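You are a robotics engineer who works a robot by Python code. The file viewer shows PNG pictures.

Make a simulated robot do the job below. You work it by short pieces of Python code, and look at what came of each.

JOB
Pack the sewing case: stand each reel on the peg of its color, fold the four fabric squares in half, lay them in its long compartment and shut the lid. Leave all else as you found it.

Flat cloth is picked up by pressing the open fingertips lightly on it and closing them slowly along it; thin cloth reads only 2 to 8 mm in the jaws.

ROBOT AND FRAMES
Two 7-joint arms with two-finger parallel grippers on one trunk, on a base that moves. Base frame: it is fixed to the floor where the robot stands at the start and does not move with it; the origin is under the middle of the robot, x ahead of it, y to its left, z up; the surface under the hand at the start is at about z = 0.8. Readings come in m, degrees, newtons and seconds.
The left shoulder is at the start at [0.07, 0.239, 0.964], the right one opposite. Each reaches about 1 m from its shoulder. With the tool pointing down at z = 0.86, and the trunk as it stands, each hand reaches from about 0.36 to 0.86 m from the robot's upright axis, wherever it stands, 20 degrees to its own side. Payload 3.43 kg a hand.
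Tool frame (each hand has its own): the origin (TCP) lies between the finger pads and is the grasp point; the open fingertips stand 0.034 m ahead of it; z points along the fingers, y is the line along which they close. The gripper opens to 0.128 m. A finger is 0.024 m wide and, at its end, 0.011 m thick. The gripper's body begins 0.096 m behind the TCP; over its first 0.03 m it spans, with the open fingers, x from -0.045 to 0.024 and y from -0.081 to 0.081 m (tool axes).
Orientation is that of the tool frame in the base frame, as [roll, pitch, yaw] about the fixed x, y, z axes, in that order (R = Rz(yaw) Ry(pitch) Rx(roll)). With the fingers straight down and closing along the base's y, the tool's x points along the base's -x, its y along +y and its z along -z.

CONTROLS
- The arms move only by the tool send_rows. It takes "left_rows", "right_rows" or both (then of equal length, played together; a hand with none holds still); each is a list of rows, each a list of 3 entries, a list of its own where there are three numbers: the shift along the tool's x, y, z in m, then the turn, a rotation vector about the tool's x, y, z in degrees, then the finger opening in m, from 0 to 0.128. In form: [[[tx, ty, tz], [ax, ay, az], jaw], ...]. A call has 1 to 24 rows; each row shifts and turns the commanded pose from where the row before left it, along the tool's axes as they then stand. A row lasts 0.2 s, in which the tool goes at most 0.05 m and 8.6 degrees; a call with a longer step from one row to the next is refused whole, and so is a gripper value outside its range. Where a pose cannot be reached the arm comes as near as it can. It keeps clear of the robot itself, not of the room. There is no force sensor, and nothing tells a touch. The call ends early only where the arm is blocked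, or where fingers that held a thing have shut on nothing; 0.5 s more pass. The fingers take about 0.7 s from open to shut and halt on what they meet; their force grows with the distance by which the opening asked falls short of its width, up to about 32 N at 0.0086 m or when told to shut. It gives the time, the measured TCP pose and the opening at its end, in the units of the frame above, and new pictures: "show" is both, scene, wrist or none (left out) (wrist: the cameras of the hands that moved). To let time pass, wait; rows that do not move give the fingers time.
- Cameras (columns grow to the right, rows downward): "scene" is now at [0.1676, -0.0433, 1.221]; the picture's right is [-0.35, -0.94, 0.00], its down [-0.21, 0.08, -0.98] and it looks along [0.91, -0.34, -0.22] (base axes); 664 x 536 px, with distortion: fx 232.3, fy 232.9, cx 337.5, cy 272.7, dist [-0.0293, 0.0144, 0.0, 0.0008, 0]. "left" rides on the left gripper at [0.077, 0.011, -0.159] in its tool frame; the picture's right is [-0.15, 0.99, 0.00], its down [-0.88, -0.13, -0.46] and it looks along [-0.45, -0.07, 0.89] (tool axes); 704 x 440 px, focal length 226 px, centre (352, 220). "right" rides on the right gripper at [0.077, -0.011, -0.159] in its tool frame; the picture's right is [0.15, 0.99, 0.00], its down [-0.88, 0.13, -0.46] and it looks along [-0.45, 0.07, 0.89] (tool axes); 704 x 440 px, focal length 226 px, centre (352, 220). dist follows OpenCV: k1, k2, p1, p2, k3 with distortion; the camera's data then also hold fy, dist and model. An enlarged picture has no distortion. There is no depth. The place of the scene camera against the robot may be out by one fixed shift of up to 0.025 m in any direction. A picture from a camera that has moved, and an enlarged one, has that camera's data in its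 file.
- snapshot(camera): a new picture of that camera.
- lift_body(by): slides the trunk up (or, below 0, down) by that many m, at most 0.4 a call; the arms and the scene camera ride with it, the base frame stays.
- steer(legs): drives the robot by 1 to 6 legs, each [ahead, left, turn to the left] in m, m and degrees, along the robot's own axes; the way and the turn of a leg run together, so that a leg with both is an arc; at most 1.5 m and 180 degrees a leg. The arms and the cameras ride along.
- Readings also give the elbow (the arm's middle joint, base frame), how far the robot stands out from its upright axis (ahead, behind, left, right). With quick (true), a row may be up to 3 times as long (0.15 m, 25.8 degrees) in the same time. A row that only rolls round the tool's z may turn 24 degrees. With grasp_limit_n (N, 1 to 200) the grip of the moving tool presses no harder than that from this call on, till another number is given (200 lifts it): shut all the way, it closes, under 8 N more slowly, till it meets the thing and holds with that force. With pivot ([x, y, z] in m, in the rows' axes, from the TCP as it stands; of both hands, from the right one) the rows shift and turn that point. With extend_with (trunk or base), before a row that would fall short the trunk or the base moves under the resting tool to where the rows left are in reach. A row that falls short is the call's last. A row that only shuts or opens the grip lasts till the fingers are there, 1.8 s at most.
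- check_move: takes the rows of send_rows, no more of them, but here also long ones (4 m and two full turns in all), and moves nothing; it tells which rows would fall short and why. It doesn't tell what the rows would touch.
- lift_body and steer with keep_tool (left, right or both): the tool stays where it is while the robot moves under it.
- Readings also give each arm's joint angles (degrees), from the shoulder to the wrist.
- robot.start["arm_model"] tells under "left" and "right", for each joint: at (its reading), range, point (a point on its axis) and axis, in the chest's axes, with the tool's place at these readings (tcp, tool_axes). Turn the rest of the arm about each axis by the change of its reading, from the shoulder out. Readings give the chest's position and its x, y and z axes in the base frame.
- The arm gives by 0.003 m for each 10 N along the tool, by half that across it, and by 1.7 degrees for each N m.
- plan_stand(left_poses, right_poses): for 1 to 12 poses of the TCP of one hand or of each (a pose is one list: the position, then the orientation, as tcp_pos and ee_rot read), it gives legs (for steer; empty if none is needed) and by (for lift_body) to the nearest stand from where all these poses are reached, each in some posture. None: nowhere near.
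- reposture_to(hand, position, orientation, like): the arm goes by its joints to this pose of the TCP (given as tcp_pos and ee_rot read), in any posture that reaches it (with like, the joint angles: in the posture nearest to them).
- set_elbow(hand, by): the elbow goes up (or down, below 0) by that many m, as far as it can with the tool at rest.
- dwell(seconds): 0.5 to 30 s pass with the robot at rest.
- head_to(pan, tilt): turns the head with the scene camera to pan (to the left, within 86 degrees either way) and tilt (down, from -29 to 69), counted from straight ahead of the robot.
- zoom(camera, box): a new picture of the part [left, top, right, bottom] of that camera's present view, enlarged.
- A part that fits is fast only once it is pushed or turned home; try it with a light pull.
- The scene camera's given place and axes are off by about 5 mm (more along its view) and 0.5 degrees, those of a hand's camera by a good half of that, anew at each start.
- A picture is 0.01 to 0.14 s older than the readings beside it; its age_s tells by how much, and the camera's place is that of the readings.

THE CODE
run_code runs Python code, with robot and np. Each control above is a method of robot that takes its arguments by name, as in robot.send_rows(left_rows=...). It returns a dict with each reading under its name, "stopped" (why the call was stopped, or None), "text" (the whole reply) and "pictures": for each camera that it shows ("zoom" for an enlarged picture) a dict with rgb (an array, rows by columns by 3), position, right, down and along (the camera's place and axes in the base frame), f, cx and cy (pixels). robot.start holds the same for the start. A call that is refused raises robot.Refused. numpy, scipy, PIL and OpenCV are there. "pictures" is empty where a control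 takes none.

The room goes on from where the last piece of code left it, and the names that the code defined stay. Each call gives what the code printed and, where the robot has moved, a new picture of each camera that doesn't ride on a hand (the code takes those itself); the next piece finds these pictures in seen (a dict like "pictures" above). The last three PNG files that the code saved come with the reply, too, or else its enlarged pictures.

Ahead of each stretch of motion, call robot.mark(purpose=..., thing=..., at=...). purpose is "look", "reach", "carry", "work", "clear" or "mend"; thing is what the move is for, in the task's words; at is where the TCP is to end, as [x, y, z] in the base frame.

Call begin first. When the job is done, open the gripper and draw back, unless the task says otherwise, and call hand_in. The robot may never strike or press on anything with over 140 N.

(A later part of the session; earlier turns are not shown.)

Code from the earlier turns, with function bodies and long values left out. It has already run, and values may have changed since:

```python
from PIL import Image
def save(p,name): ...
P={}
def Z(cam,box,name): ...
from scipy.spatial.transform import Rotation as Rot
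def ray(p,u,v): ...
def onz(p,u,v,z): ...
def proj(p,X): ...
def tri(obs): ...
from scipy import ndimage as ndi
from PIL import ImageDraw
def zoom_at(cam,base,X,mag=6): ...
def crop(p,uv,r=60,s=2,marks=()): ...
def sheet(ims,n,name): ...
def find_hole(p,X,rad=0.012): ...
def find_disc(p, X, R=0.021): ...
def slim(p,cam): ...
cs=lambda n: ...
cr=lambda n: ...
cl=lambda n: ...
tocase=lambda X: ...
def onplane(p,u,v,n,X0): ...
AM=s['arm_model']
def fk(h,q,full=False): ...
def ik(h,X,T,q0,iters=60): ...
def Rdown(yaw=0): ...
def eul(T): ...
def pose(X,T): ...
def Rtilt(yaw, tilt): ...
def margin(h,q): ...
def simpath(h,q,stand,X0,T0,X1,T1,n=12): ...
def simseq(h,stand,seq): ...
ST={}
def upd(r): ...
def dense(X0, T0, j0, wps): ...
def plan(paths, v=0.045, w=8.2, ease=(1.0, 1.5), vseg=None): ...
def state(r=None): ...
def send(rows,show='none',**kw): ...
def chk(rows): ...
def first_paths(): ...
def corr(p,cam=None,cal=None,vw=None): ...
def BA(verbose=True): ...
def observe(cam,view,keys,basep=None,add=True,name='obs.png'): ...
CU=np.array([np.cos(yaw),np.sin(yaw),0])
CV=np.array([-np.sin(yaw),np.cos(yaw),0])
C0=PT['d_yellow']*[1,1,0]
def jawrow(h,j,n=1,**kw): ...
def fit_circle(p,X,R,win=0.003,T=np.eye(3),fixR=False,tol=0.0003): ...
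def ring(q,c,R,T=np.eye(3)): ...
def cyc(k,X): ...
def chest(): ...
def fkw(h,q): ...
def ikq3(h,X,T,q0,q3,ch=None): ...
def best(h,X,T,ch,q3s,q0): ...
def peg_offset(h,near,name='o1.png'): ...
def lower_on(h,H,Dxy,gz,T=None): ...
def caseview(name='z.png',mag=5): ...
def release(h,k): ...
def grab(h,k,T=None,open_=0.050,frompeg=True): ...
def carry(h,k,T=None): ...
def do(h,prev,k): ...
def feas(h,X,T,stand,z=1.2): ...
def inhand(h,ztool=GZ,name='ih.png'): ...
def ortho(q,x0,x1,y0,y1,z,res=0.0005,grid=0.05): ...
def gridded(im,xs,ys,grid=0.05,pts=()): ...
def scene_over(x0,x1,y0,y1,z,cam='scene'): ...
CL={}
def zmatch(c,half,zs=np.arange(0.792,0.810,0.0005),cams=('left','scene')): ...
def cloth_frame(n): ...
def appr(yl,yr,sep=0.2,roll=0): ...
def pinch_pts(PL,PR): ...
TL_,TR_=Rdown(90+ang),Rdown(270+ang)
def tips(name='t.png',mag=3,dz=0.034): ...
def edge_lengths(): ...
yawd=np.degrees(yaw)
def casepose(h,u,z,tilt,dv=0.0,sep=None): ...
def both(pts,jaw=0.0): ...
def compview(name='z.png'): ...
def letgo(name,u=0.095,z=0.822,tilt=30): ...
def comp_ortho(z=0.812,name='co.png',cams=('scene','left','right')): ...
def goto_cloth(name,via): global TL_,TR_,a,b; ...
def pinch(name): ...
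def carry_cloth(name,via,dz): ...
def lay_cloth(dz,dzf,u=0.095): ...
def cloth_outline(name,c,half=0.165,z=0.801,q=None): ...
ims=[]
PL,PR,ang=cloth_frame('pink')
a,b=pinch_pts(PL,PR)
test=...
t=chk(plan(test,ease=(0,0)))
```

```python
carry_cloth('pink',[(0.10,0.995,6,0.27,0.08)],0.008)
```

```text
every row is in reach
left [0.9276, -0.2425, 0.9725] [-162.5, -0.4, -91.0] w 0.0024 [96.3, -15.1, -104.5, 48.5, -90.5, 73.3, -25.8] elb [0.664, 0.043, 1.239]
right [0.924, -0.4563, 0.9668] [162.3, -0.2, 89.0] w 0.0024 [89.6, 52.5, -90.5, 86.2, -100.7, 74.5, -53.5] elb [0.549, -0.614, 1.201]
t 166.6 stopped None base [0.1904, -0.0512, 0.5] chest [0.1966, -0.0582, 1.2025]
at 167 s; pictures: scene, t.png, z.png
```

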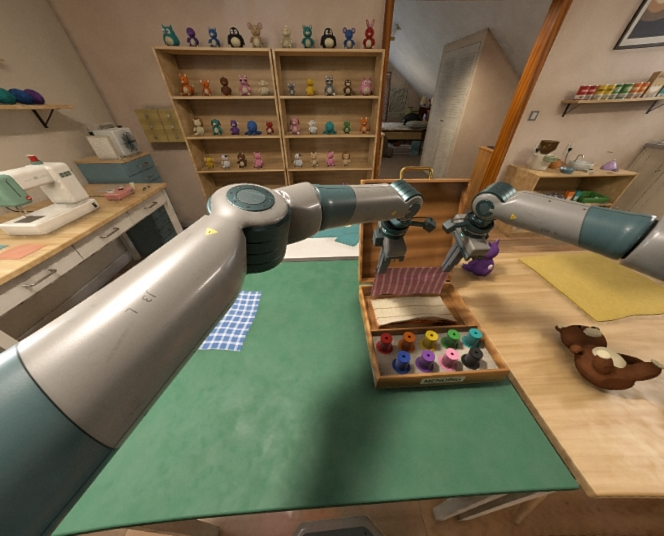

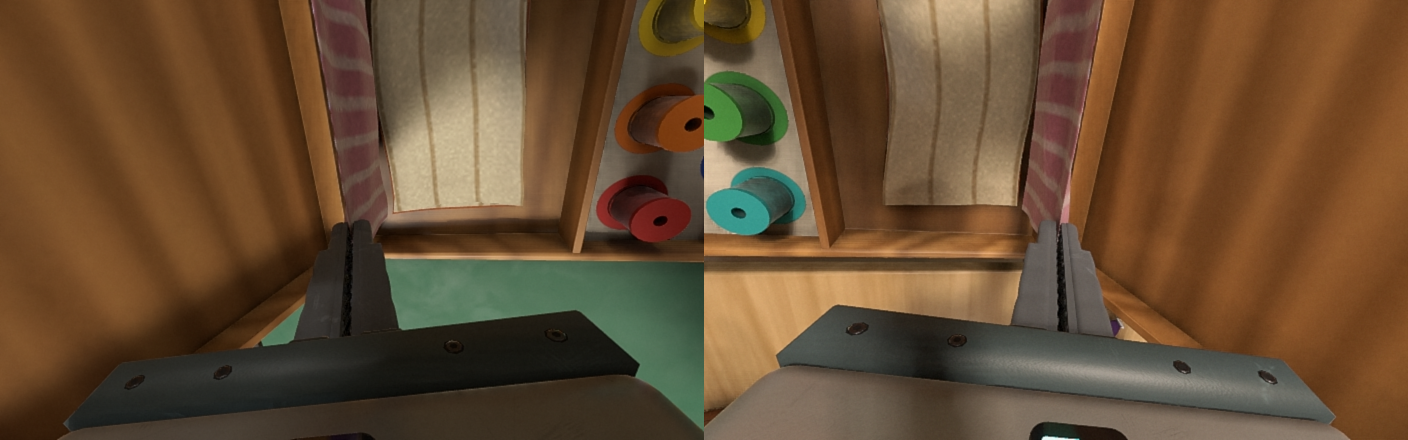

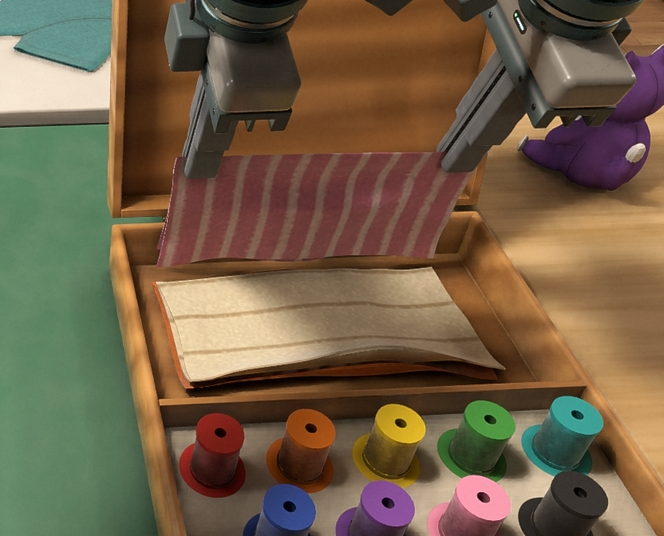

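```python
def lay_cloth(dz,dzf,du=0.0):
    send(plan(both([(0.197+du,0.912+dz,19,0,0.008),(0.145+du,0.866+(dz+dzf)/2,25,0,0.03),(0.095+du,0.822+dzf,30,0,0)]),vseg=[0.016,0.02,0.02],ease=(0.5,1.0))); state(); tips(mag=1.5,dz=0.05); compview()
lay_cloth(0.006,0.013,-0.008)
```

```text
left [0.8038, -0.2368, 0.8634] [-149.9, 0.2, -91.5] w 0.0024 [95.3, -12.0, -117.9, 86.1, -115.0, 67.4, 17.7] elb [0.673, 0.068, 1.226]
right [0.7984, -0.4495, 0.8642] [149.9, 0.1, 88.7] w 0.0024 [75.0, 67.9, -93.3, 117.4, -130.6, 61.1, -27.5] elb [0.447, -0.679, 1.152]
t 170.0 stopped None base [0.1904, -0.0512, 0.5] chest [0.1956, -0.0583, 1.2029]
at 170 s; pictures: scene, t.png, z.png
```

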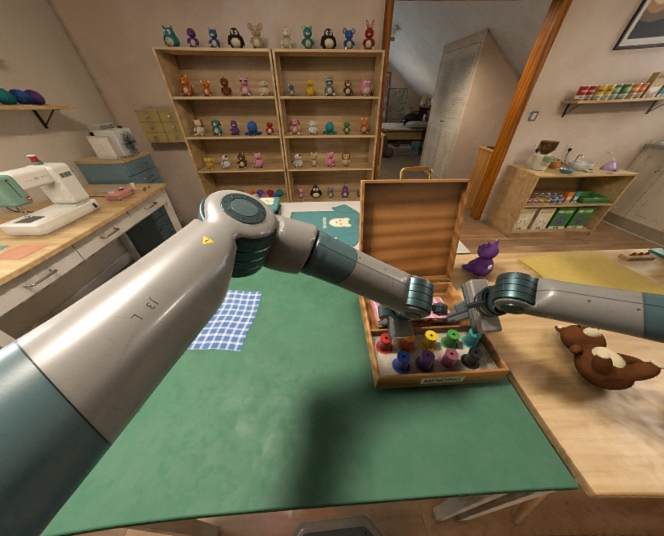

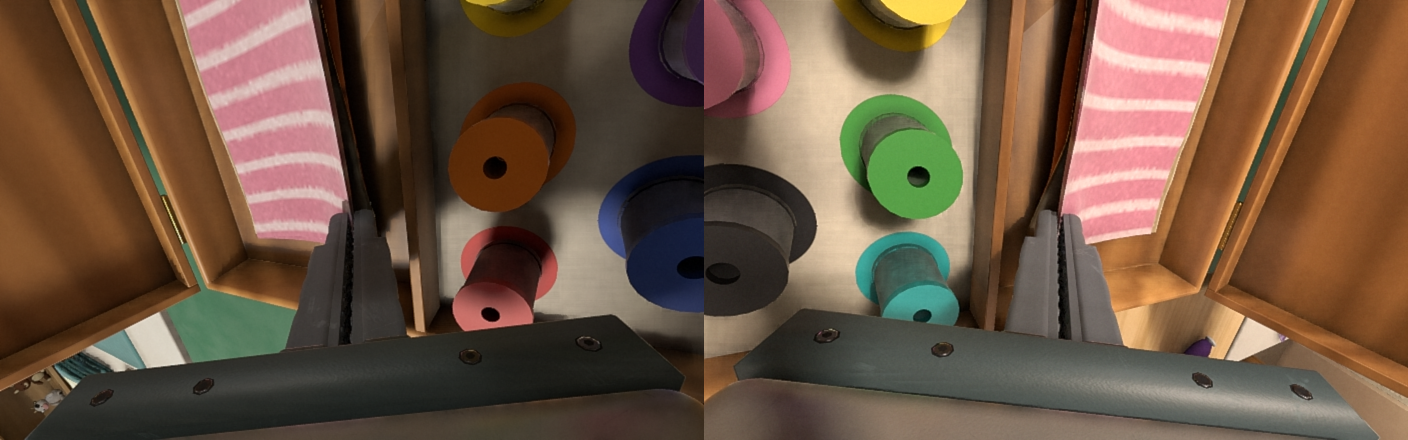

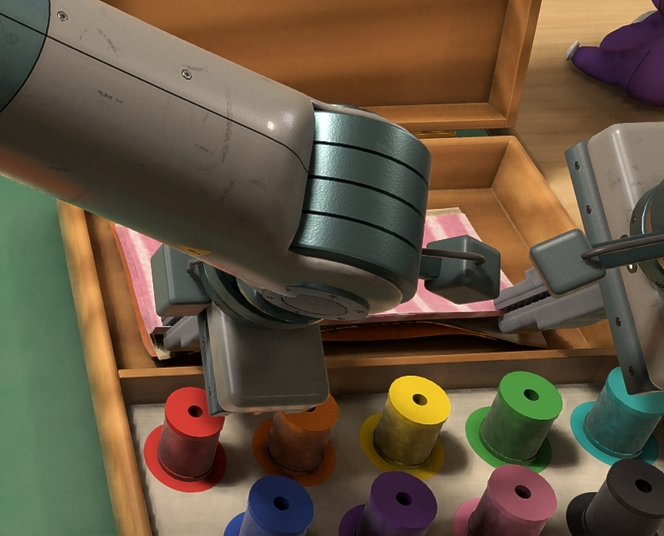

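```python
letgo('pink',u=0.087,z=0.835); q=compview(); comp_ortho(0.822)
PL,PR,ang=cloth_frame('blue'); a,b=pinch_pts(PL,PR)
robot.mark(purpose='reach',thing='blue checked fabric square',at=[round(b[0],4),round(b[1],4),0.835])
r=robot.steer(legs=[[0.0,0.15,0]]); upd(r); state()
test={h:[([0.84,p_[1]-0.1,0.95],T,0.05,0),([p_[0],p_[1],0.885],T,0.05,0),([p_[0],p_[1],0.833],T,0.05,0),([p_[0],p_[1],0.97],T,0.05,0),([p_[0]-0.05,p_[1]-0.15,1.02],T,0.05,0)] for h,p_,T in(('left',a,Rdown(90+ang)),('right',b,Rdown(270+ang)))}
t=chk(plan(test,ease=(0,0)))
```

```text
blue angle -3.983682839941074 -4.293187271644238 [array([0.912 , 0.3993, 0.    ]), array([0.897 , 0.1998, 0.    ])]
left [0.7869, -0.088, 0.9833] [-165.2, 0.1, -91.0] w 0.0404 [103.0, -8.6, -105.0, 81.8, -89.9, 74.9, -0.5] elb [0.67, 0.241, 1.29]
right [0.7827, -0.2988, 0.983] [165.0, 0.2, 88.9] w 0.0398 [90.7, 65.9, -89.1, 113.7, -100.9, 81.6, -40.3] elb [0.467, -0.521, 1.207]
t 174.8 stopped None base [0.1906, 0.0975, 0.1] chest [0.1953, 0.0916, 1.2032]
every row is in reach
at 175 s; pictures: scene, z.png, co.png
```

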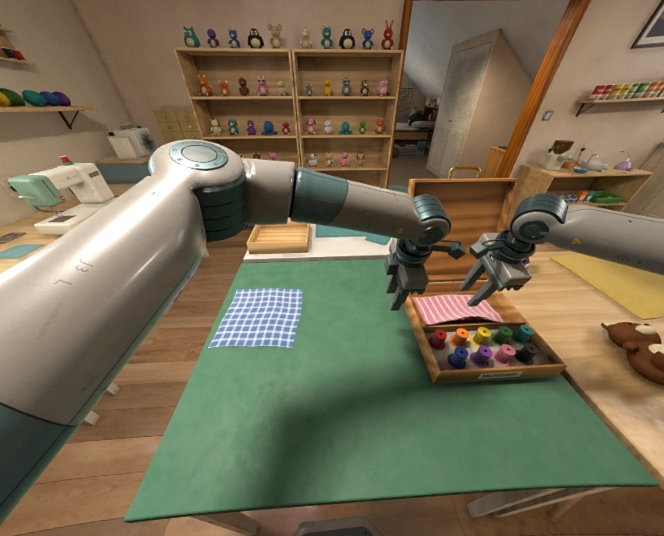

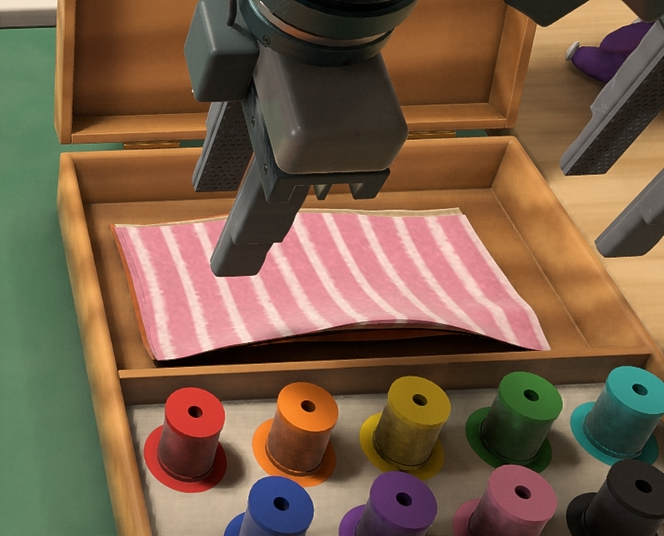

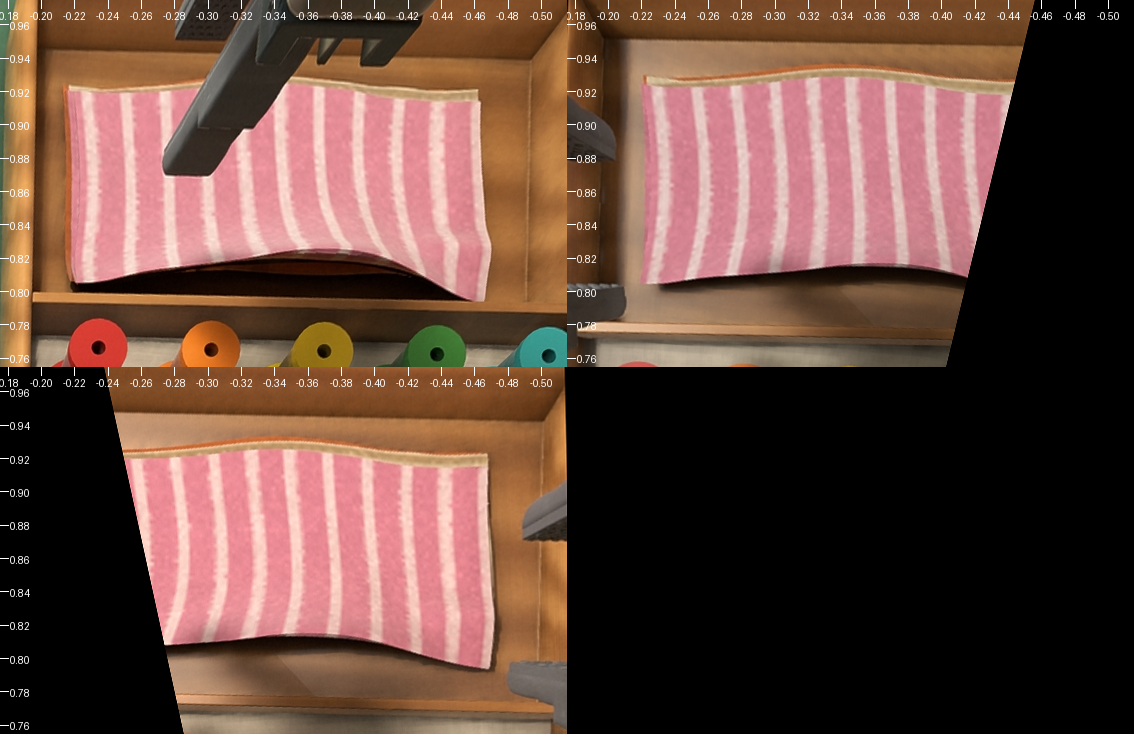

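```python
goto_cloth('blue',[(0.865,0.13,0.955)])
assert all(0.8335<ST[h]['X'][2]<0.838 for h in('left','right'))
pinch('blue checked'); tips(mag=2); edge_lengths()
```

```text
blue angle -3.983682839941074 -4.293187271644238 [array([0.912 , 0.3993, 0.    ]), array([0.897 , 0.1998, 0.    ])]
every row is in reach
left [0.9127, 0.4072, 0.8357] [-179.9, -0.3, -94.3] w 0.0544 [88.6, 35.3, -109.3, 70.4, -84.1, 70.3, -60.2] elb [0.625, 0.559, 1.184]
right [0.8965, 0.1958, 0.835] [179.9, 0.3, 85.8] w 0.0548 [79.9, -6.9, -93.6, 47.4, -96.2, 81.5, -30.5] elb [0.676, -0.059, 1.128]
t 178.4 stopped None base [0.1906, 0.0974, 0.1] chest [0.1954, 0.0965, 1.2033]
left [0.913, 0.4069, 0.8356] [-179.6, -0.1, -94.3] w 0.0058 [88.6, 35.3, -109.3, 70.5, -84.4, 70.1, -60.0] elb [0.626, 0.5589, 1.183]
right [0.8962, 0.1967, 0.8348] [-179.9, 0.4, 86.0] w 0.0024 [79.9, -7.3, -93.6, 46.6, -96.0, 81.7, -31.1] elb [0.675, -0.056, 1.127]
t 185.0 stopped None base [0.1906, 0.0975, 0.1] chest [0.1948, 0.0963, 1.2029]
at 185 s; pictures: scene, t.png, e.png
```

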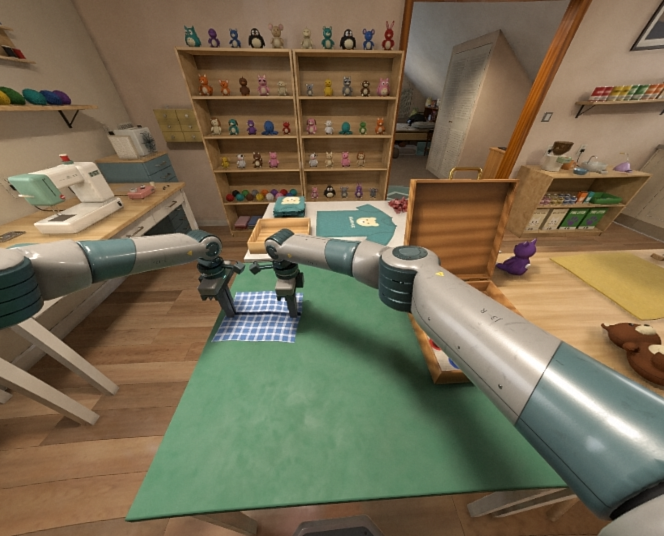

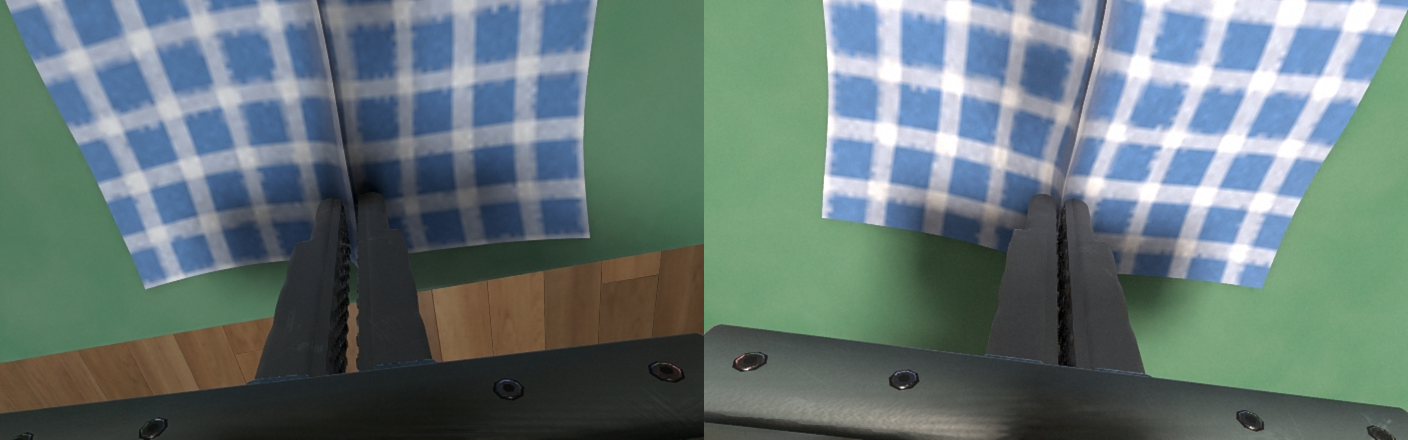

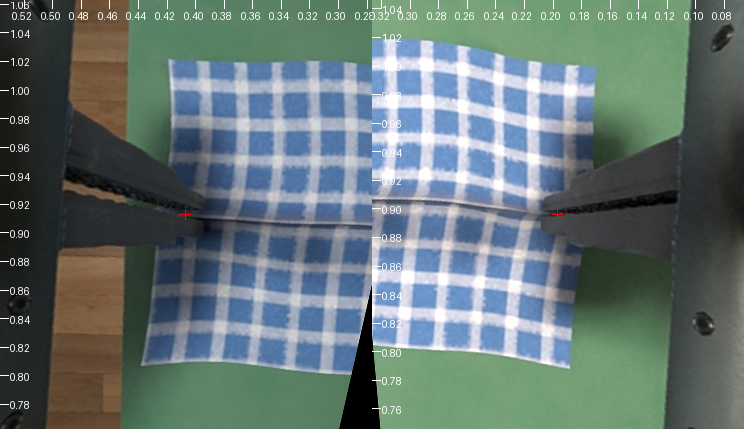

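```python
def szoom(X,mag,name):
    bp=robot.snapshot(camera='scene')['pictures']['scene']; bp['cam']='scene'
    p=zoom_at('scene',corr(bp),np.array(X),mag); P[name]=p; save(p,name+'.png'); return p
szoom([1.06,-0.35,1.19],6,'hC')
paths={}
for h,T in(('left',TL_),('right',TR_)):
    X=ST[h]['X']; paths[h]=[([X[0],X[1],0.97],T,0.0,0.05),(*casepose(h,0.13,0.995,6,0.46),0.0,0)]
rows=plan(paths,vseg=[0.025,0.04],ease=(1,1.5)); t=chk(rows); assert 'every row' in t
robot.mark(purpose='carry',thing='blue checked fabric square',at=casepose('right',0.095,0.84,30)[0].round(4).tolist())
send(rows)
r=robot.steer(legs=[[0.0,-0.155,0]]); upd(r); state()
szoom([1.06,-0.35,1.19],6,'hB')
rows=plan(both([(0.195,0.99,15,0.0,0.03),(0.203,0.943,18,0,0)]),vseg=[0.04,0.025],ease=(1.5,1.5)); t=chk(rows); assert 'every row' in t
send(rows); state()
szoom(C0+0.15*CU+[0,0,0.87],4,'z')
```

```text
every row is in reach
left [0.87, 0.0589, 1.0252] [-174.2, 0.1, -91.3] w 0.0024 [105.3, 25.7, -105.0, 89.1, -81.3, 79.3, -29.8] elb [0.648, 0.336, 1.301]
right [0.8643, -0.1534, 1.0246] [173.8, -0.4, 88.3] w 0.0024 [94.4, 24.1, -87.6, 89.5, -91.9, 91.4, -22.9] elb [0.665, -0.445, 1.236]
t 190.6 stopped None base [0.1923, -0.0578, -0.0] chest [0.197, -0.0627, 1.2032]
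every row is in reach
left [0.9261, -0.2408, 0.975] [-162.0, 0.2, -91.0] w 0.0024 [97.9, -14.0, -106.3, 51.3, -89.3, 72.8, -24.5] elb [0.666, 0.045, 1.247]
right [0.9219, -0.453, 0.9755] [161.9, 0.1, 88.7] w 0.0024 [89.6, 52.1, -88.7, 87.8, -101.7, 76.6, -51.7] elb [0.551, -0.619, 1.199]
t 194.3 stopped None base [0.1923, -0.0578, -0.0] chest [0.1968, -0.0645, 1.1993]
at 194 s; pictures: scene, hC.png, hB.png, z.png
```

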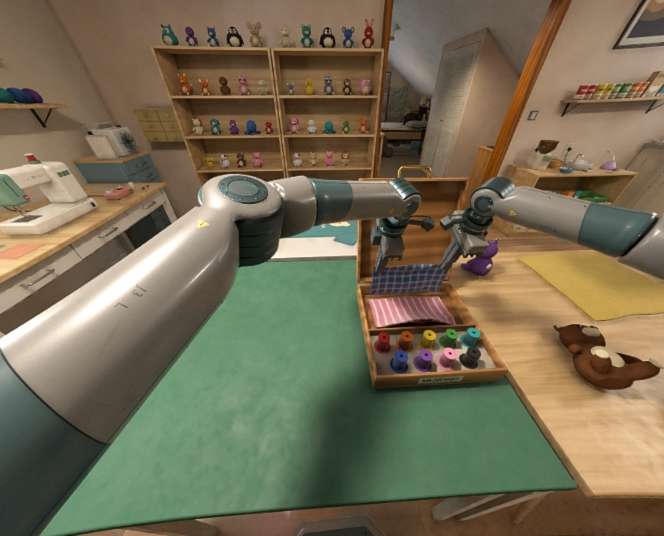

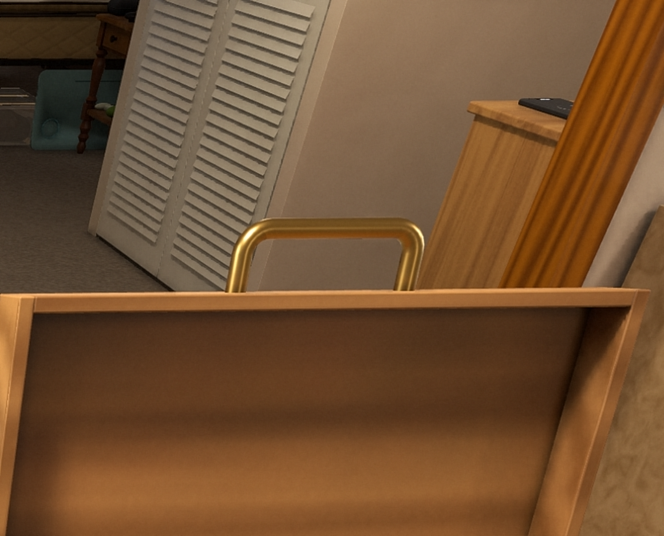

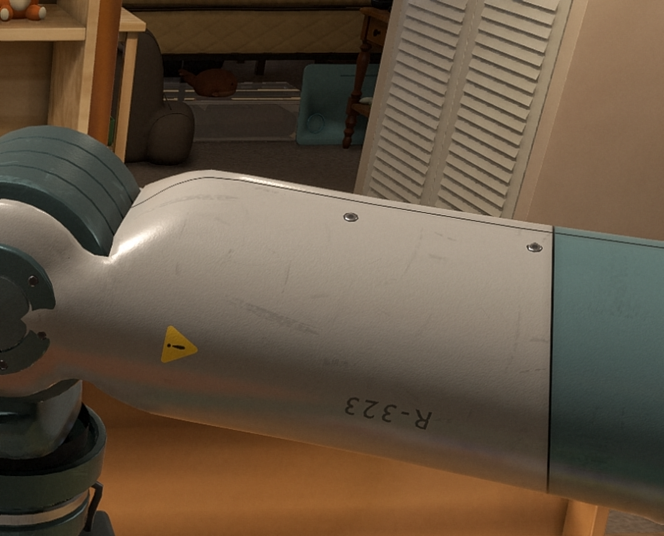

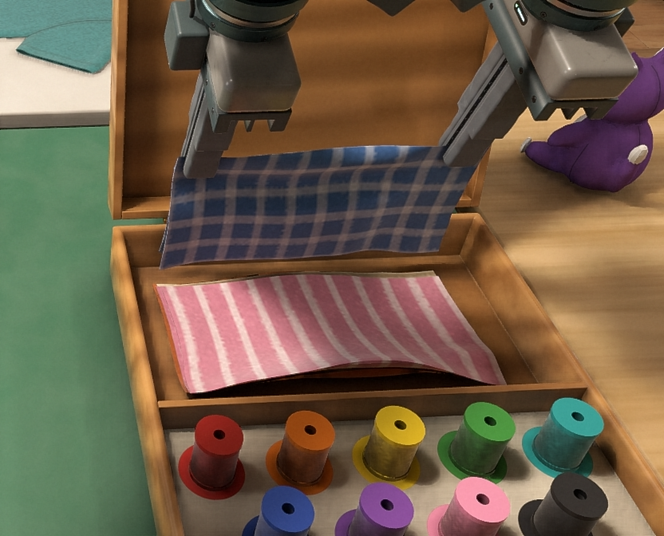

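```python
lay_cloth(0.008,0.016,-0.013)
szoom([1.06,-0.35,1.19],6,'hB')
```

```text
left [0.7982, -0.2375, 0.868] [-150.2, -0.3, -91.5] w 0.0024 [96.7, -11.3, -118.5, 88.4, -114.6, 66.5, 19.4] elb [0.674, 0.066, 1.237]
right [0.7938, -0.4501, 0.8679] [150.3, 0.1, 88.8] w 0.0024 [74.3, 67.8, -92.0, 118.5, -130.3, 62.5, -27.3] elb [0.447, -0.685, 1.151]
t 197.6 stopped None base [0.1923, -0.0578, -0.0] chest [0.1957, -0.0646, 1.2034]
at 198 s; pictures: scene, t.png, z.png, hB.png
```

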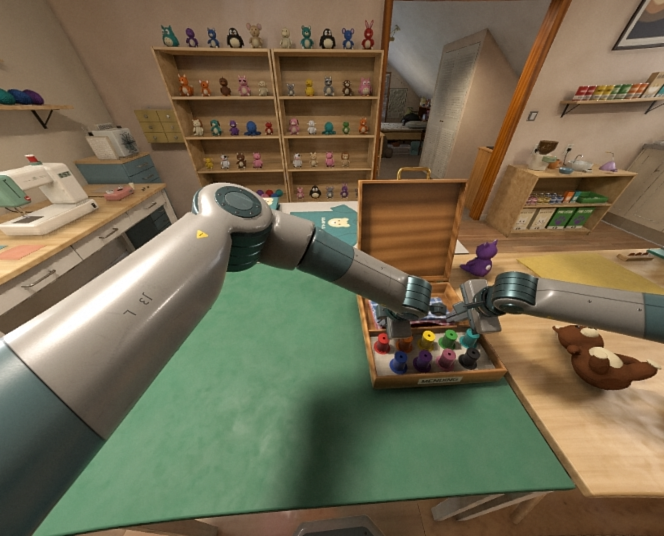

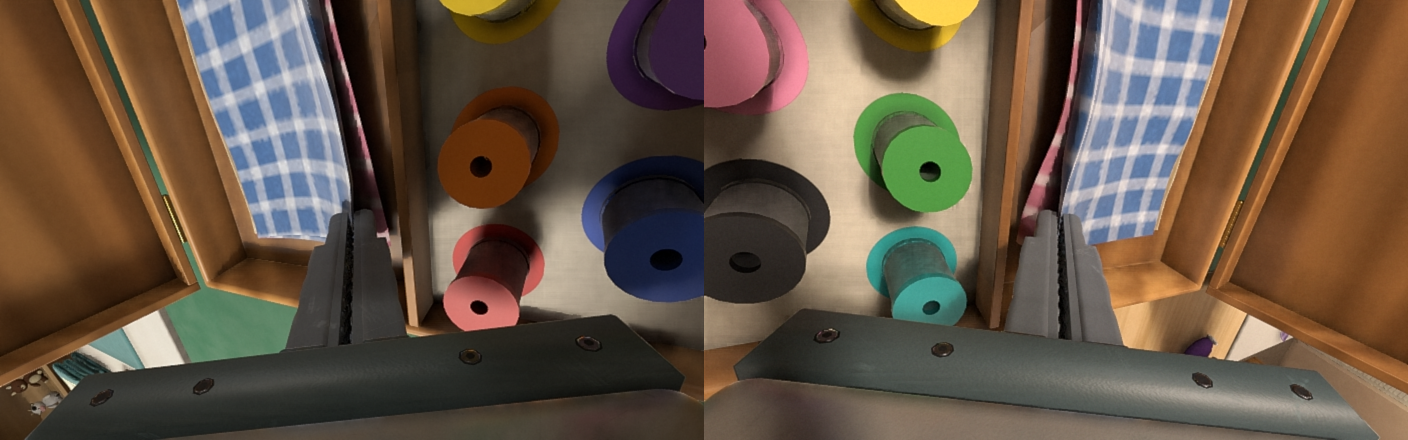

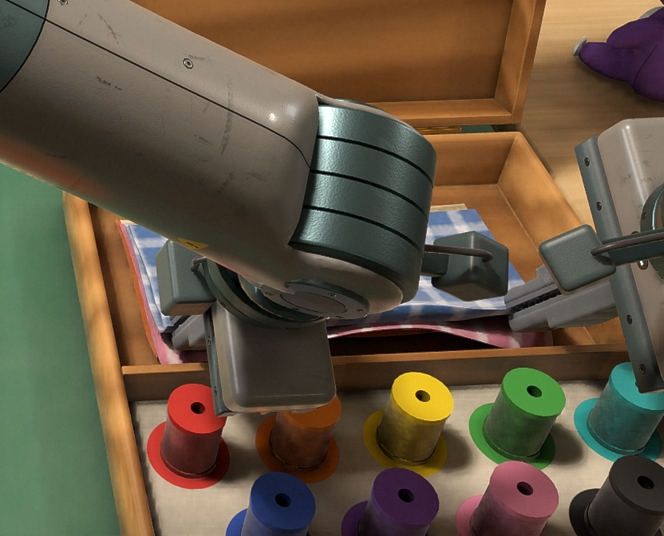

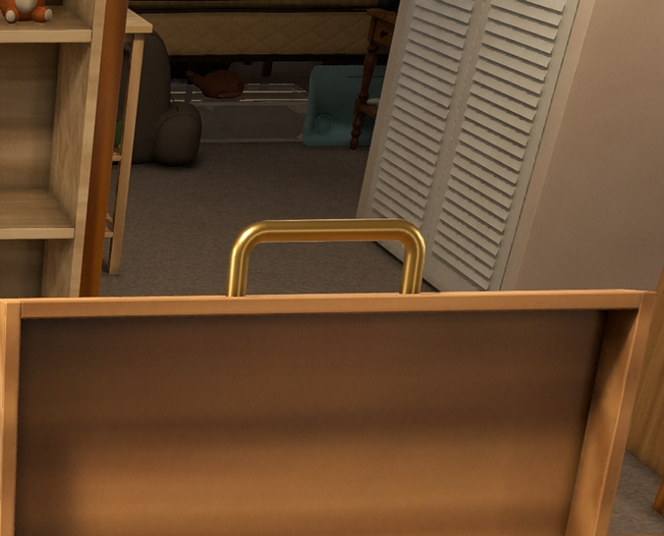

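```python
letgo('blue checked',u=0.082,z=0.838); q=compview(); comp_ortho(0.825); state()
hC,hB,h1=corr(P['hC']),corr(P['hB']),corr(P['zs1lid'],'scene')
for nm,obs in dict(bar=[(hC,331,228),(hB,329,230),(h1,329,44.5)],TR=[(hC,650,290),(hB,657,292),(corr(P['zsTop'],'scene'),598,189)],TL=[(hC,20,295),(hB,7,300),(h1,149,78)],
                   cornerL=[(hC,251,232),(hB,246,236),(h1,283,46)],cornerR=[(hC,411,232),(hB,411,233),(h1,373,46)]).items():
    X,e=tri(obs); print(nm,tocase(X),e)
X,_=tri([(hC,331,228),(hB,329,230),(h1,329,44.5)]); U0=X
for nm,p_,uvs in (('hB',hB,[(329,219),(329,241),(227,293),(246,293),(401,292),(421,292)]),('top',corr(P['zsTop'],'scene'),[(120,72),(120,110),(226,183),(253,183)])):
    print(nm,[tocase(onplane(p_,*uv,CU,U0)).round(4) for uv in uvs])
zBL,zBR=corr(P['zsBL'],'scene'),corr(P['zsBR'],'scene')
print('lid BL',tocase(onplane(zBL,69,174,CV,C0+0.164*CV)),tocase(onplane(zBL,50,163,CV,C0+0.164*CV)),'BR',tocase(onplane(zBR,227,160,CV,C0-0.164*CV)))
print('case BL',tocase(onplane(zBL,68,190,CV,C0+0.164*CV)),'BR',tocase(onplane(zBR,229,176,CV,C0-0.164*CV)), 'FR',tocase(onplane(corr(P['zs1case'],'scene'),638,327,CV,C0-0.164*CV)))
```

```text
left [0.7825, -0.2389, 0.9849] [-164.9, -0.1, -91.0] w 0.0404 [104.4, -7.7, -106.0, 84.1, -89.3, 73.6, 0.8] elb [0.67, 0.09, 1.298]
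right [0.7776, -0.4499, 0.9856] [165.0, -0.2, 89.2] w 0.0404 [90.5, 66.1, -88.3, 114.8, -100.5, 82.0, -39.7] elb [0.466, -0.679, 1.206]
t 200.9 stopped None base [0.1923, -0.0578, -0.0] chest [0.1959, -0.0646, 1.2024]
bar [ 0.3447 -0.0012  1.2066] [0.3, 0.5, 0.8]
TR [ 0.319  -0.1655  1.1815] [0.1, 0.1, 0.3]
TL [0.3211 0.164  1.182 ] [0.3, 0.5, 0.8]
cornerL [0.3425 0.0416 1.2052] [0.4, 0.6, 0.6]
cornerR [ 0.3399 -0.041   1.2057] [0.3, 0.1, 0.2]
hB [array([0.3447, 0.0005, 1.2117]), array([ 0.3447, -0.0017,  1.2013]), array([0.3447, 0.0464, 1.1767]), array([0.3447, 0.0364, 1.1766]), array([ 0.3447, -0.045 ,  1.1758]), array([ 0.3447, -0.0555,  1.1757])]
top [array([0.3447, 0.001 , 1.2119]), array([ 0.3447, -0.0014,  1.2022]), array([ 0.3447, -0.0442,  1.1832]), array([ 0.3447, -0.0539,  1.1833])]
lid BL [0.2383 0.164  0.8556] [0.272  0.164  0.8472] BR [ 0.2355 -0.164   0.8566]
case BL [0.2375 0.164  0.8505] BR [ 0.2313 -0.164   0.8526] FR [-0.1011 -0.164   0.8509]
at 201 s; pictures: scene, z.png, co.png
```

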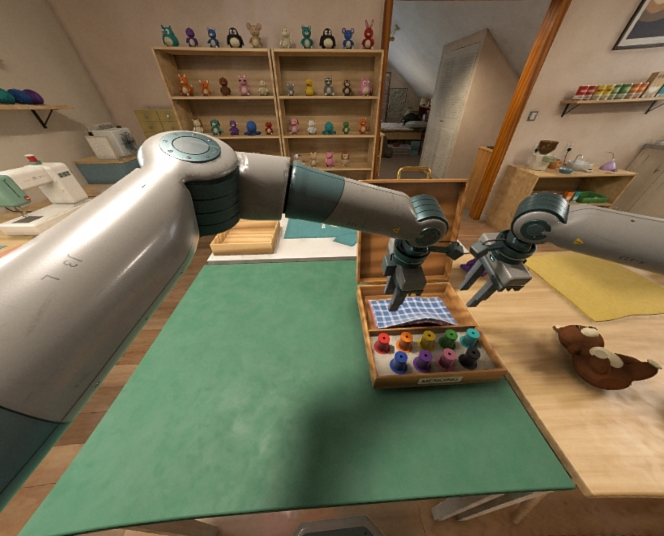

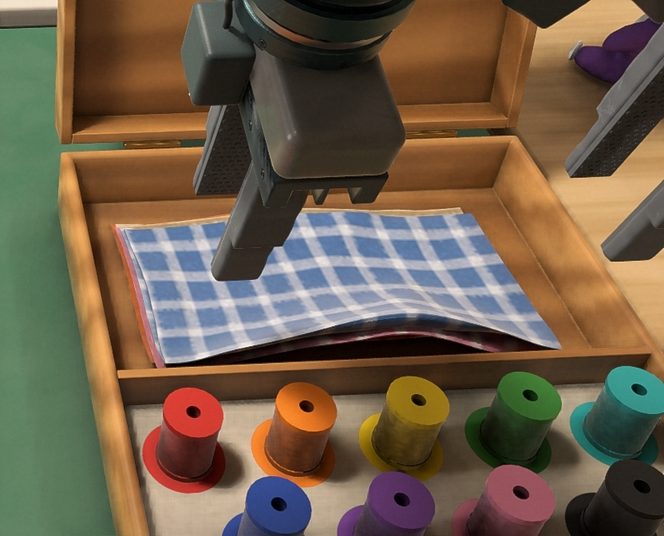

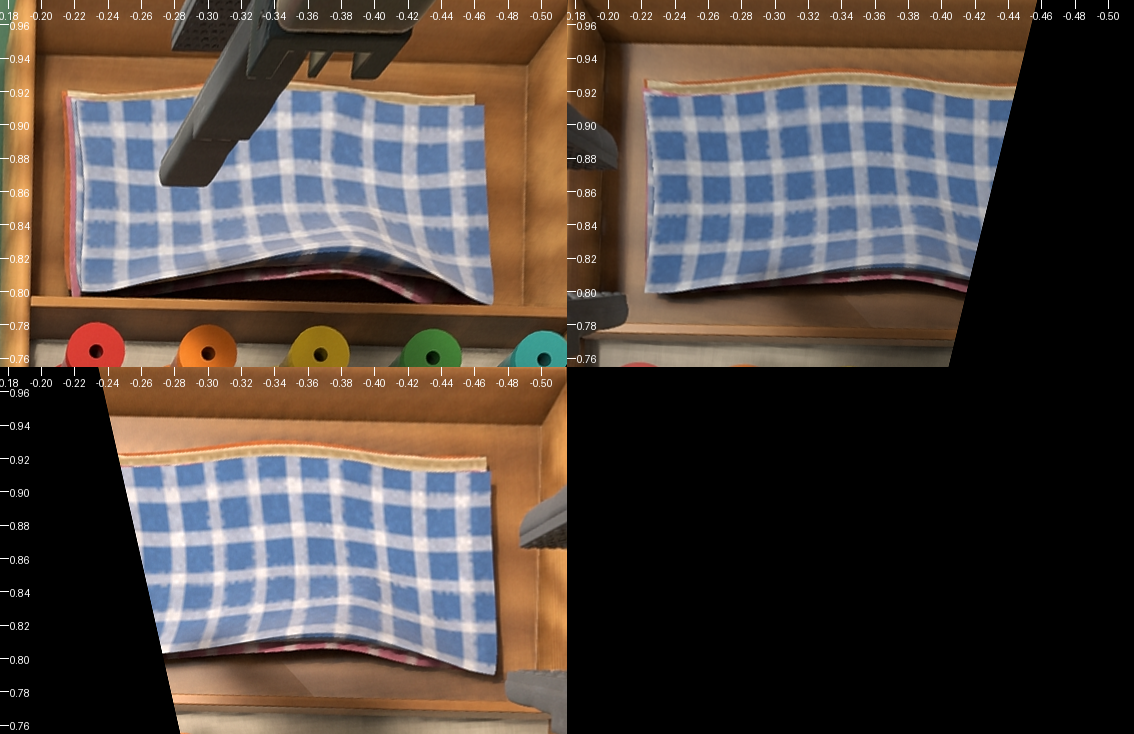

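```python
HU,HZ=0.238,0.8525; BR,BN=0.369,0.0150; TH0=104.3; DEP=0.022
def barpos(th):
    t=np.radians(th); return C0+(HU-BR*np.cos(t)+BN*np.sin(t))*CU+[0,0,HZ+BR*np.sin(t)+BN*np.cos(t)]
def lidpose(th,tilt,back=0.0):
    T=Rot.from_euler('z',yawd,degrees=True).as_matrix()@Rtilt(270,tilt); return barpos(th)-(DEP+back)*T[:,2],T
print(tocase(barpos(TH0)),tocase(barpos(0)))
rg=np.array(AM['right']['range'],float)
for zc in (1.2,1.33,1.42):
    ch=(np.array([0.196,-0.064,zc]),np.eye(3))
    for t0,t1 in ((38,25),(38,40),(38,55)):
        out=[]
        for th in (TH0,75,45,20,0):
            X,T=lidpose(th,t1+(t0-t1)*th/TH0); bst=(-99,None)
            for q3 in (-130,-110,-90,-70):
                q,e=ikq3('right',X,T,[85,60,q3,110,-110,70,-30],q3,ch); m=np.minimum(q-rg[:,0],rg[:,1]-q); m[2]=99; m[3]=min(m[3],q[3]-20)
                if e<0.001 and m.min()>bst[0]: bst=(m.min(),int(m.argmin())+1)
            out.append('%d(j%s)'%bst)
        print(zc,t0,t1,out)
def lidpath(t0,t1,j=0.0): return [(*lidpose(th,t1+(t0-t1)*th/TH0),j,0) for th in np.linspace(TH0,0,22)[1:]]
for t1 in (25,40):
    pre=[(*lidpose(TH0,38,0.07),0.026,0),(*lidpose(TH0,38),0.026,0)]
    pl=[([0.66,0.10,1.05],ST['left']['T'],0.04,0)]*23
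    chk(plan({'right':pre+lidpath(38,t1),'left':pl},ease=(0,0)))
```

```text
[ 0.3437 -0.      1.2064] [-0.131   0.      0.8675]
1.2 38 25 ['43(j4)', '40(j4)', '8(j4)', '-99(jNone)', '-99(jNone)']
1.2 38 40 ['43(j4)', '37(j4)', '1(j4)', '-99(jNone)', '-99(jNone)']
1.2 38 55 ['43(j4)', '33(j4)', '-99(jNone)', '-99(jNone)', '-99(jNone)']
1.33 38 25 ['52(j4)', '32(j4)', '2(j4)', '-99(jNone)', '2(j4)']
1.33 38 40 ['52(j4)', '29(j4)', '-99(jNone)', '-99(jNone)', '-99(jNone)']
1.33 38 55 ['52(j4)', '26(j4)', '-99(jNone)', '-99(jNone)', '-99(jNone)']
1.42 38 25 ['53(j4)', '30(j4)', '4(j4)', '1(j4)', '-99(jNone)']
1.42 38 40 ['53(j4)', '27(j4)', '0(j4)', '-99(jNone)', '-99(jNone)']
1.42 38 55 ['53(j4)', '25(j4)', '-99(jNone)', '-99(jNone)', '-99(jNone)']
right hand would fall short: row 11, 12, 13 (row 11: joint 4 at its end (1 is at the shoulder); short by 0.054 m and 1.0 degrees; the last pose is in reach with the trunk moved by 0.15 m; with extend_with the robot looks for a place from which the rows are in reach)
right hand would fall short: row 10, 11, 12, 13 (row 10: joint 4 at its end (1 is at the shoulder); short by 0.017 m and 0.0 degrees; the last pose is in reach with the trunk moved by 0.15 m; with extend_with the robot looks for a place from which the rows are in reach)
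at 201 s; pictures: scene
```

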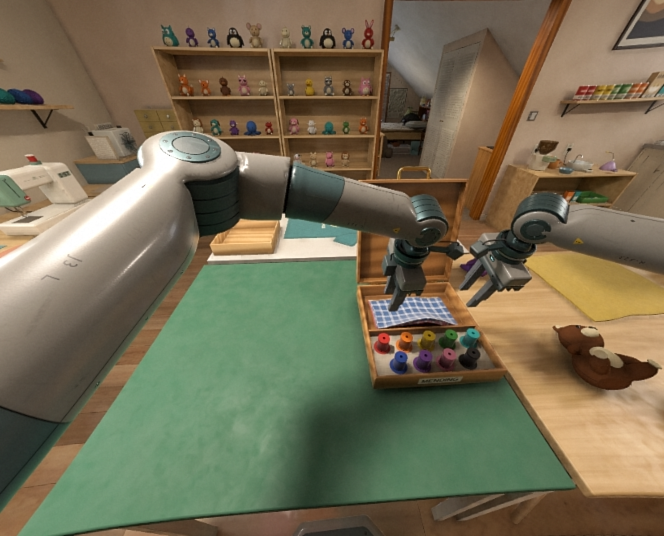

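```python
for st in [(0.10,-0.064),(0.07,-0.064),(0.16,0.10),(0.13,0.07),(0.13,0.12),(0.10,0.05)]:
    ch=(np.array([st[0],st[1],1.2]),np.eye(3))
    for t0,t1 in ((45,30),(45,45),(52,52)):
        out=[]
        for th in (TH0,75,45,20,0):
            X,T=lidpose(th,t1+(t0-t1)*th/TH0); bst=(-99,None)
            for q3 in (-130,-110,-90,-70):
                q,e=ikq3('right',X,T,[85,60,q3,110,-110,70,-30],q3,ch); m=np.minimum(q-rg[:,0],rg[:,1]-q); m[2]=99; m[3]=min(m[3],q[3]-20)
                if e<0.001 and m.min()>bst[0]: bst=(m.min(),int(m.argmin())+1)
            out.append('%d(j%s)'%bst)
        print(st,t0,t1,out)
```

```text
(0.1, -0.064) 45 30 ['14(j4)', '47(j1)', '19(j4)', '2(j4)', '2(j4)']
(0.1, -0.064) 45 45 ['14(j4)', '47(j1)', '13(j4)', '-99(jNone)', '-99(jNone)']
(0.1, -0.064) 52 52 ['28(j4)', '44(j4)', '8(j4)', '-99(jNone)', '-99(jNone)']
(0.07, -0.064) 45 30 ['-99(jNone)', '49(j1)', '24(j4)', '7(j4)', '7(j4)']
(0.07, -0.064) 45 45 ['-99(jNone)', '49(j1)', '18(j4)', '0(j4)', '1(j5)']
(0.07, -0.064) 52 52 ['11(j4)', '50(j1)', '13(j4)', '-99(jNone)', '-99(jNone)']
(0.16, 0.1) 45 30 ['29(j4)', '43(j1)', '18(j4)', '2(j4)', '3(j4)']
(0.16, 0.1) 45 45 ['29(j4)', '43(j1)', '12(j4)', '-99(jNone)', '-99(jNone)']
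(0.16, 0.1) 52 52 ['39(j4)', '40(j4)', '8(j4)', '-99(jNone)', '-99(jNone)']
(0.13, 0.07) 45 30 ['19(j4)', '45(j1)', '20(j4)', '4(j4)', '5(j4)']
(0.13, 0.07) 45 45 ['19(j4)', '45(j1)', '14(j4)', '-99(jNone)', '-99(jNone)']
(0.13, 0.07) 52 52 ['32(j4)', '43(j4)', '10(j4)', '-99(jNone)', '-99(jNone)']
(0.13, 0.12) 45 30 ['10(j4)', '45(j1)', '24(j4)', '9(j4)', '9(j4)']
(0.13, 0.12) 45 45 ['10(j4)', '45(j1)', '18(j4)', '3(j4)', '2(j5)']
(0.13, 0.12) 52 52 ['25(j4)', '47(j4)', '14(j4)', '1(j4)', '-99(jNone)']
(0.1, 0.05) 45 30 ['-2(j4)', '47(j1)', '23(j4)', '7(j4)', '7(j4)']
(0.1, 0.05) 45 45 ['-2(j4)', '47(j1)', '17(j4)', '0(j4)', '1(j5)']
(0.1, 0.05) 52 52 ['20(j4)', '48(j4)', '13(j4)', '-99(jNone)', '-99(jNone)']
at 201 s; pictures: none, as the robot has not moved
```

```python
st=(0.135,0.115); ch=(np.array([st[0],st[1],1.2]),np.eye(3))
tilt_of=lambda th: float(np.interp(th,[0,25,TH0],[27,27,48]))
out=[]
for th in (TH0,90,75,45,20,10,0):
    X,T=lidpose(th,tilt_of(th)); bst=(-99,None)
    for q3 in (-130,-110,-90,-70):
        q,e=ikq3('right',X,T,[85,60,q3,110,-110,70,-30],q3,ch); m=np.minimum(q-rg[:,0],rg[:,1]-q); m[2]=99; m[3]=min(m[3],q[3]-20)
        if e<0.001 and m.min()>bst[0]: bst=(m.min(),int(m.argmin())+1)
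    out.append('%d(j%s)'%bst)
print(out)
robot.mark(purpose='reach',thing="handle of the sewing case's lid",at=lidpose(TH0,48)[0].round(4).tolist())
r=robot.steer(legs=[[-0.06,0.18,0]]); upd(r); state()
XL=ST['left']['X']; LP=[0.62,0.16,1.02]
pre=[(*lidpose(TH0,48,0.07),0.026,0),(*lidpose(TH0,48),0.026,0)]
arc=[(*lidpose(th,tilt_of(th)),0.0,0) for th in np.linspace(TH0,0,22)[1:]]
chk(plan({'right':pre+arc,'left':[(LP,Rdown(90),0.04,0)]*23},ease=(0,0)))
szoom(C0+0.05*CU+[0,0,0.85],4,'z')
```

```text
['21(j4)', '47(j4)', '45(j1)', '26(j4)', '11(j4)', '8(j4)', '9(j4)']
left [0.7225, -0.0631, 0.9852] [-164.9, -0.1, -91.2] w 0.0404 [104.4, -7.7, -106.0, 84.2, -89.3, 73.6, 0.9] elb [0.611, 0.266, 1.299]
right [0.7168, -0.2743, 0.9861] [165.0, -0.2, 89.0] w 0.0404 [90.5, 66.1, -88.3, 114.9, -100.5, 82.0, -39.6] elb [0.405, -0.503, 1.206]
t 203.4 stopped None base [0.1301, 0.1136, -0.3] chest [0.1366, 0.1127, 1.2024]
every row is in reach
at 203 s; pictures: scene, z.png
```

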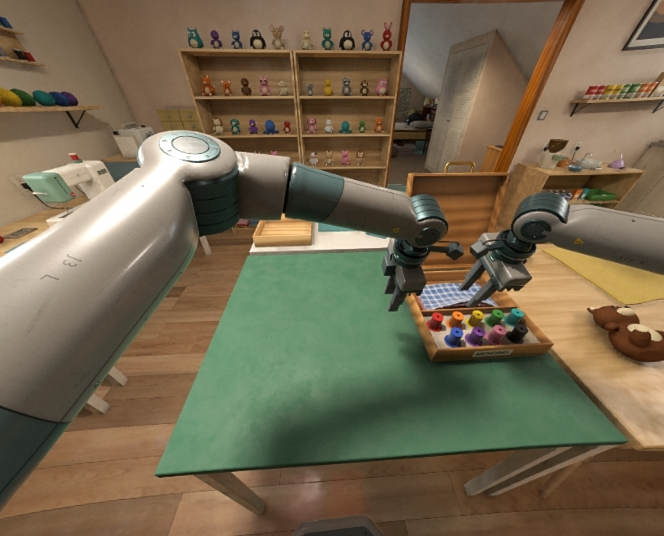

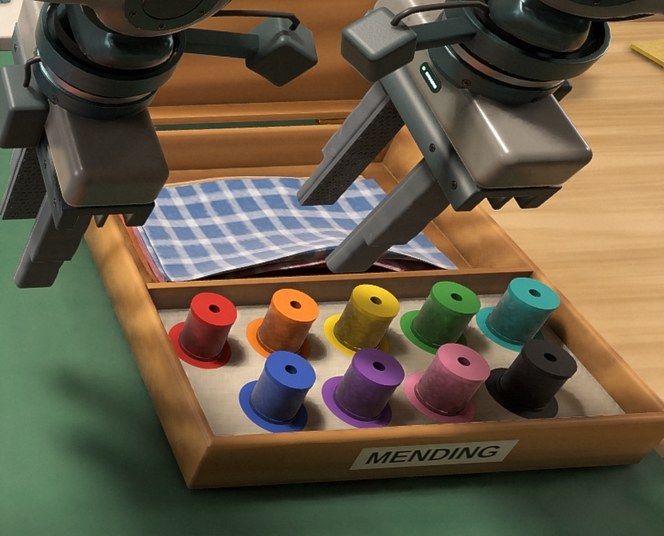

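```python
rows=plan({'right':[(*lidpose(TH0,48,0.05),0.026,0)],'left':[(LP,Rdown(90),0.08,0)]}); t=chk(rows); assert 'every row' in t
robot.mark(purpose='reach',thing="handle of the sewing case's lid",at=lidpose(TH0,48)[0].round(4).tolist())
send(rows); state()
def barview(th,name='bar.png'):
    ims=[]
    for cam,mag in(('right',2.2),('scene',6)):
        bp=robot.snapshot(camera=cam)['pictures'][cam]; bp['cam']=cam; B=barpos(th)
        q=corr(zoom_at(cam,corr(bp),B,mag)); I=Image.fromarray(np.asarray(q['rgb']).astype(np.uint8)); d=ImageDraw.Draw(I)
        d.line([*proj(q,B-0.04*CV),*proj(q,B+0.04*CV)],fill='red'); ims.append(I.crop((0,0,704,536)))
    sheet(ims,2,name)
barview(TH0)
```

```text
every row is in reach
left [0.62, 0.1599, 1.0203] [180.0, 0.1, -89.9] w 0.0782 [108.8, 22.8, -103.3, 117.6, -77.3, 77.2, 1.5] elb [0.59, 0.491, 1.326]
right [1.0219, -0.3491, 1.2547] [132.1, 0.0, 89.0] w 0.0272 [103.2, 41.9, -77.6, 55.5, -105.9, 66.3, -75.1] elb [0.531, -0.387, 1.287]
t 206.9 stopped None base [0.1302, 0.1135, -0.2] chest [0.1374, 0.1138, 1.2021]
at 207 s; pictures: scene, bar.png
```

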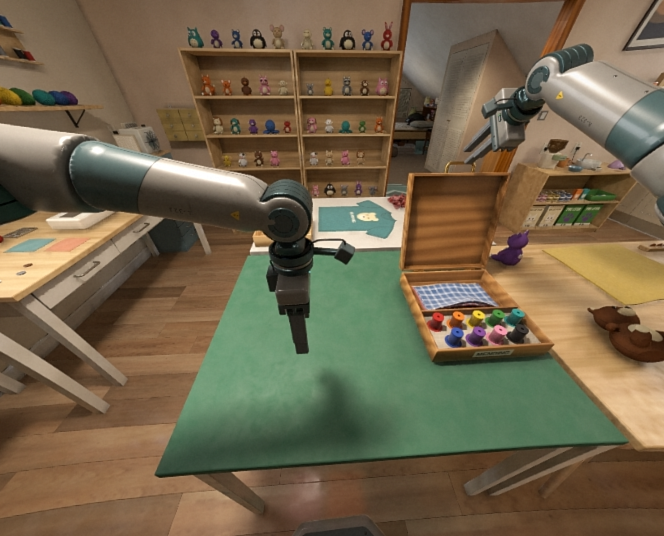

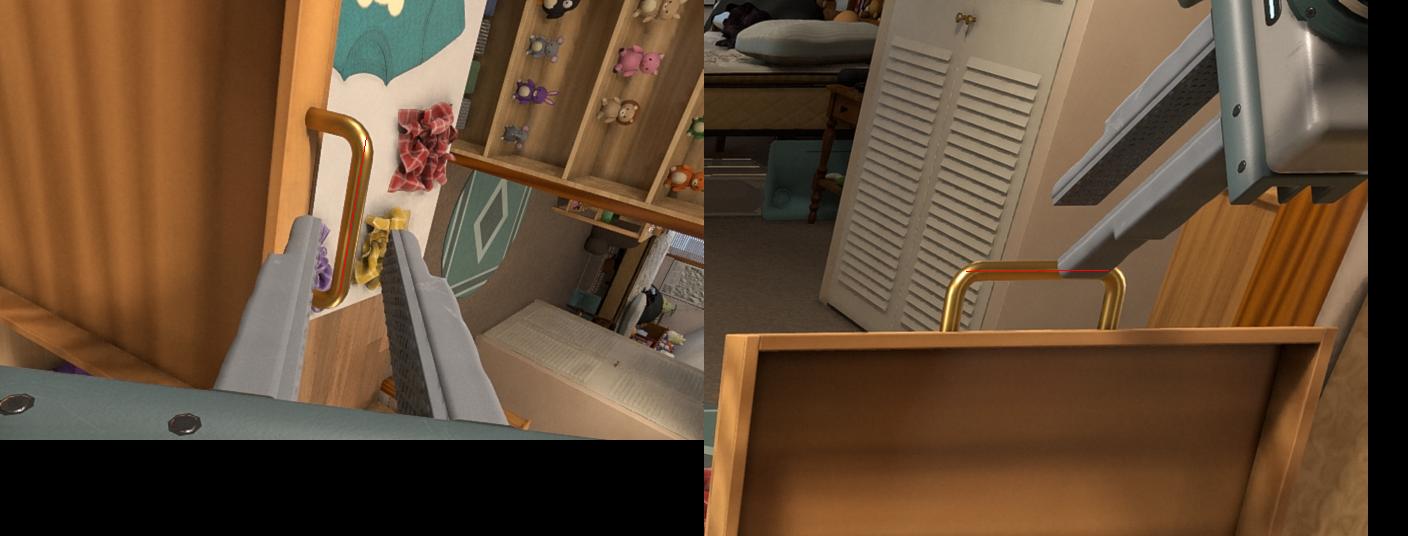

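```python
send(plan({'right':[(*lidpose(TH0,48),0.026,0)]},v=0.025))
jawrow('right',0.0,grasp_limit_n=14); state()
assert 0.005<ST['right']['w']<0.013
robot.mark(purpose='work',thing='lid of the sewing case',at=lidpose(0,27)[0].round(4).tolist())
arc1=[(*lidpose(th,tilt_of(th)),0.0,0) for th in np.linspace(TH0,55,13)[1:]]
send(plan({'right':arc1},v=0.032,ease=(1.5,1.0))); state(); print('want',lidpose(55,tilt_of(55))[0]); barview(55)
```

```text
left [0.62, 0.1596, 1.0202] [180.0, 0.1, -89.9] w 0.0782 [108.8, 22.8, -103.3, 117.6, -77.3, 77.2, 1.5] elb [0.59, 0.491, 1.327]
right [1.0585, -0.3493, 1.2207] [132.0, -0.5, 88.3] w 0.0096 [100.5, 36.8, -77.3, 45.2, -105.4, 61.7, -79.4] elb [0.556, -0.356, 1.276]
t 210.6 stopped None base [0.1302, 0.1135, -0.3] chest [0.1376, 0.1137, 1.2021]
left [0.62, 0.1603, 1.0198] [180.0, 0.1, -89.9] w 0.0782 [108.6, 22.8, -103.3, 117.4, -77.4, 77.2, 1.3] elb [0.59, 0.491, 1.326]
right [0.756, -0.3427, 1.1828] [144.9, -0.1, 89.0] w 0.01 [104.8, 71.6, -79.8, 110.0, -99.6, 83.8, -50.9] elb [0.36, -0.521, 1.251]
t 213.6 stopped None base [0.1302, 0.1136, -0.2] chest [0.1363, 0.1144, 1.2024]
want [ 0.7574 -0.3435  1.1814]
at 214 s; pictures: scene, bar.png
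```

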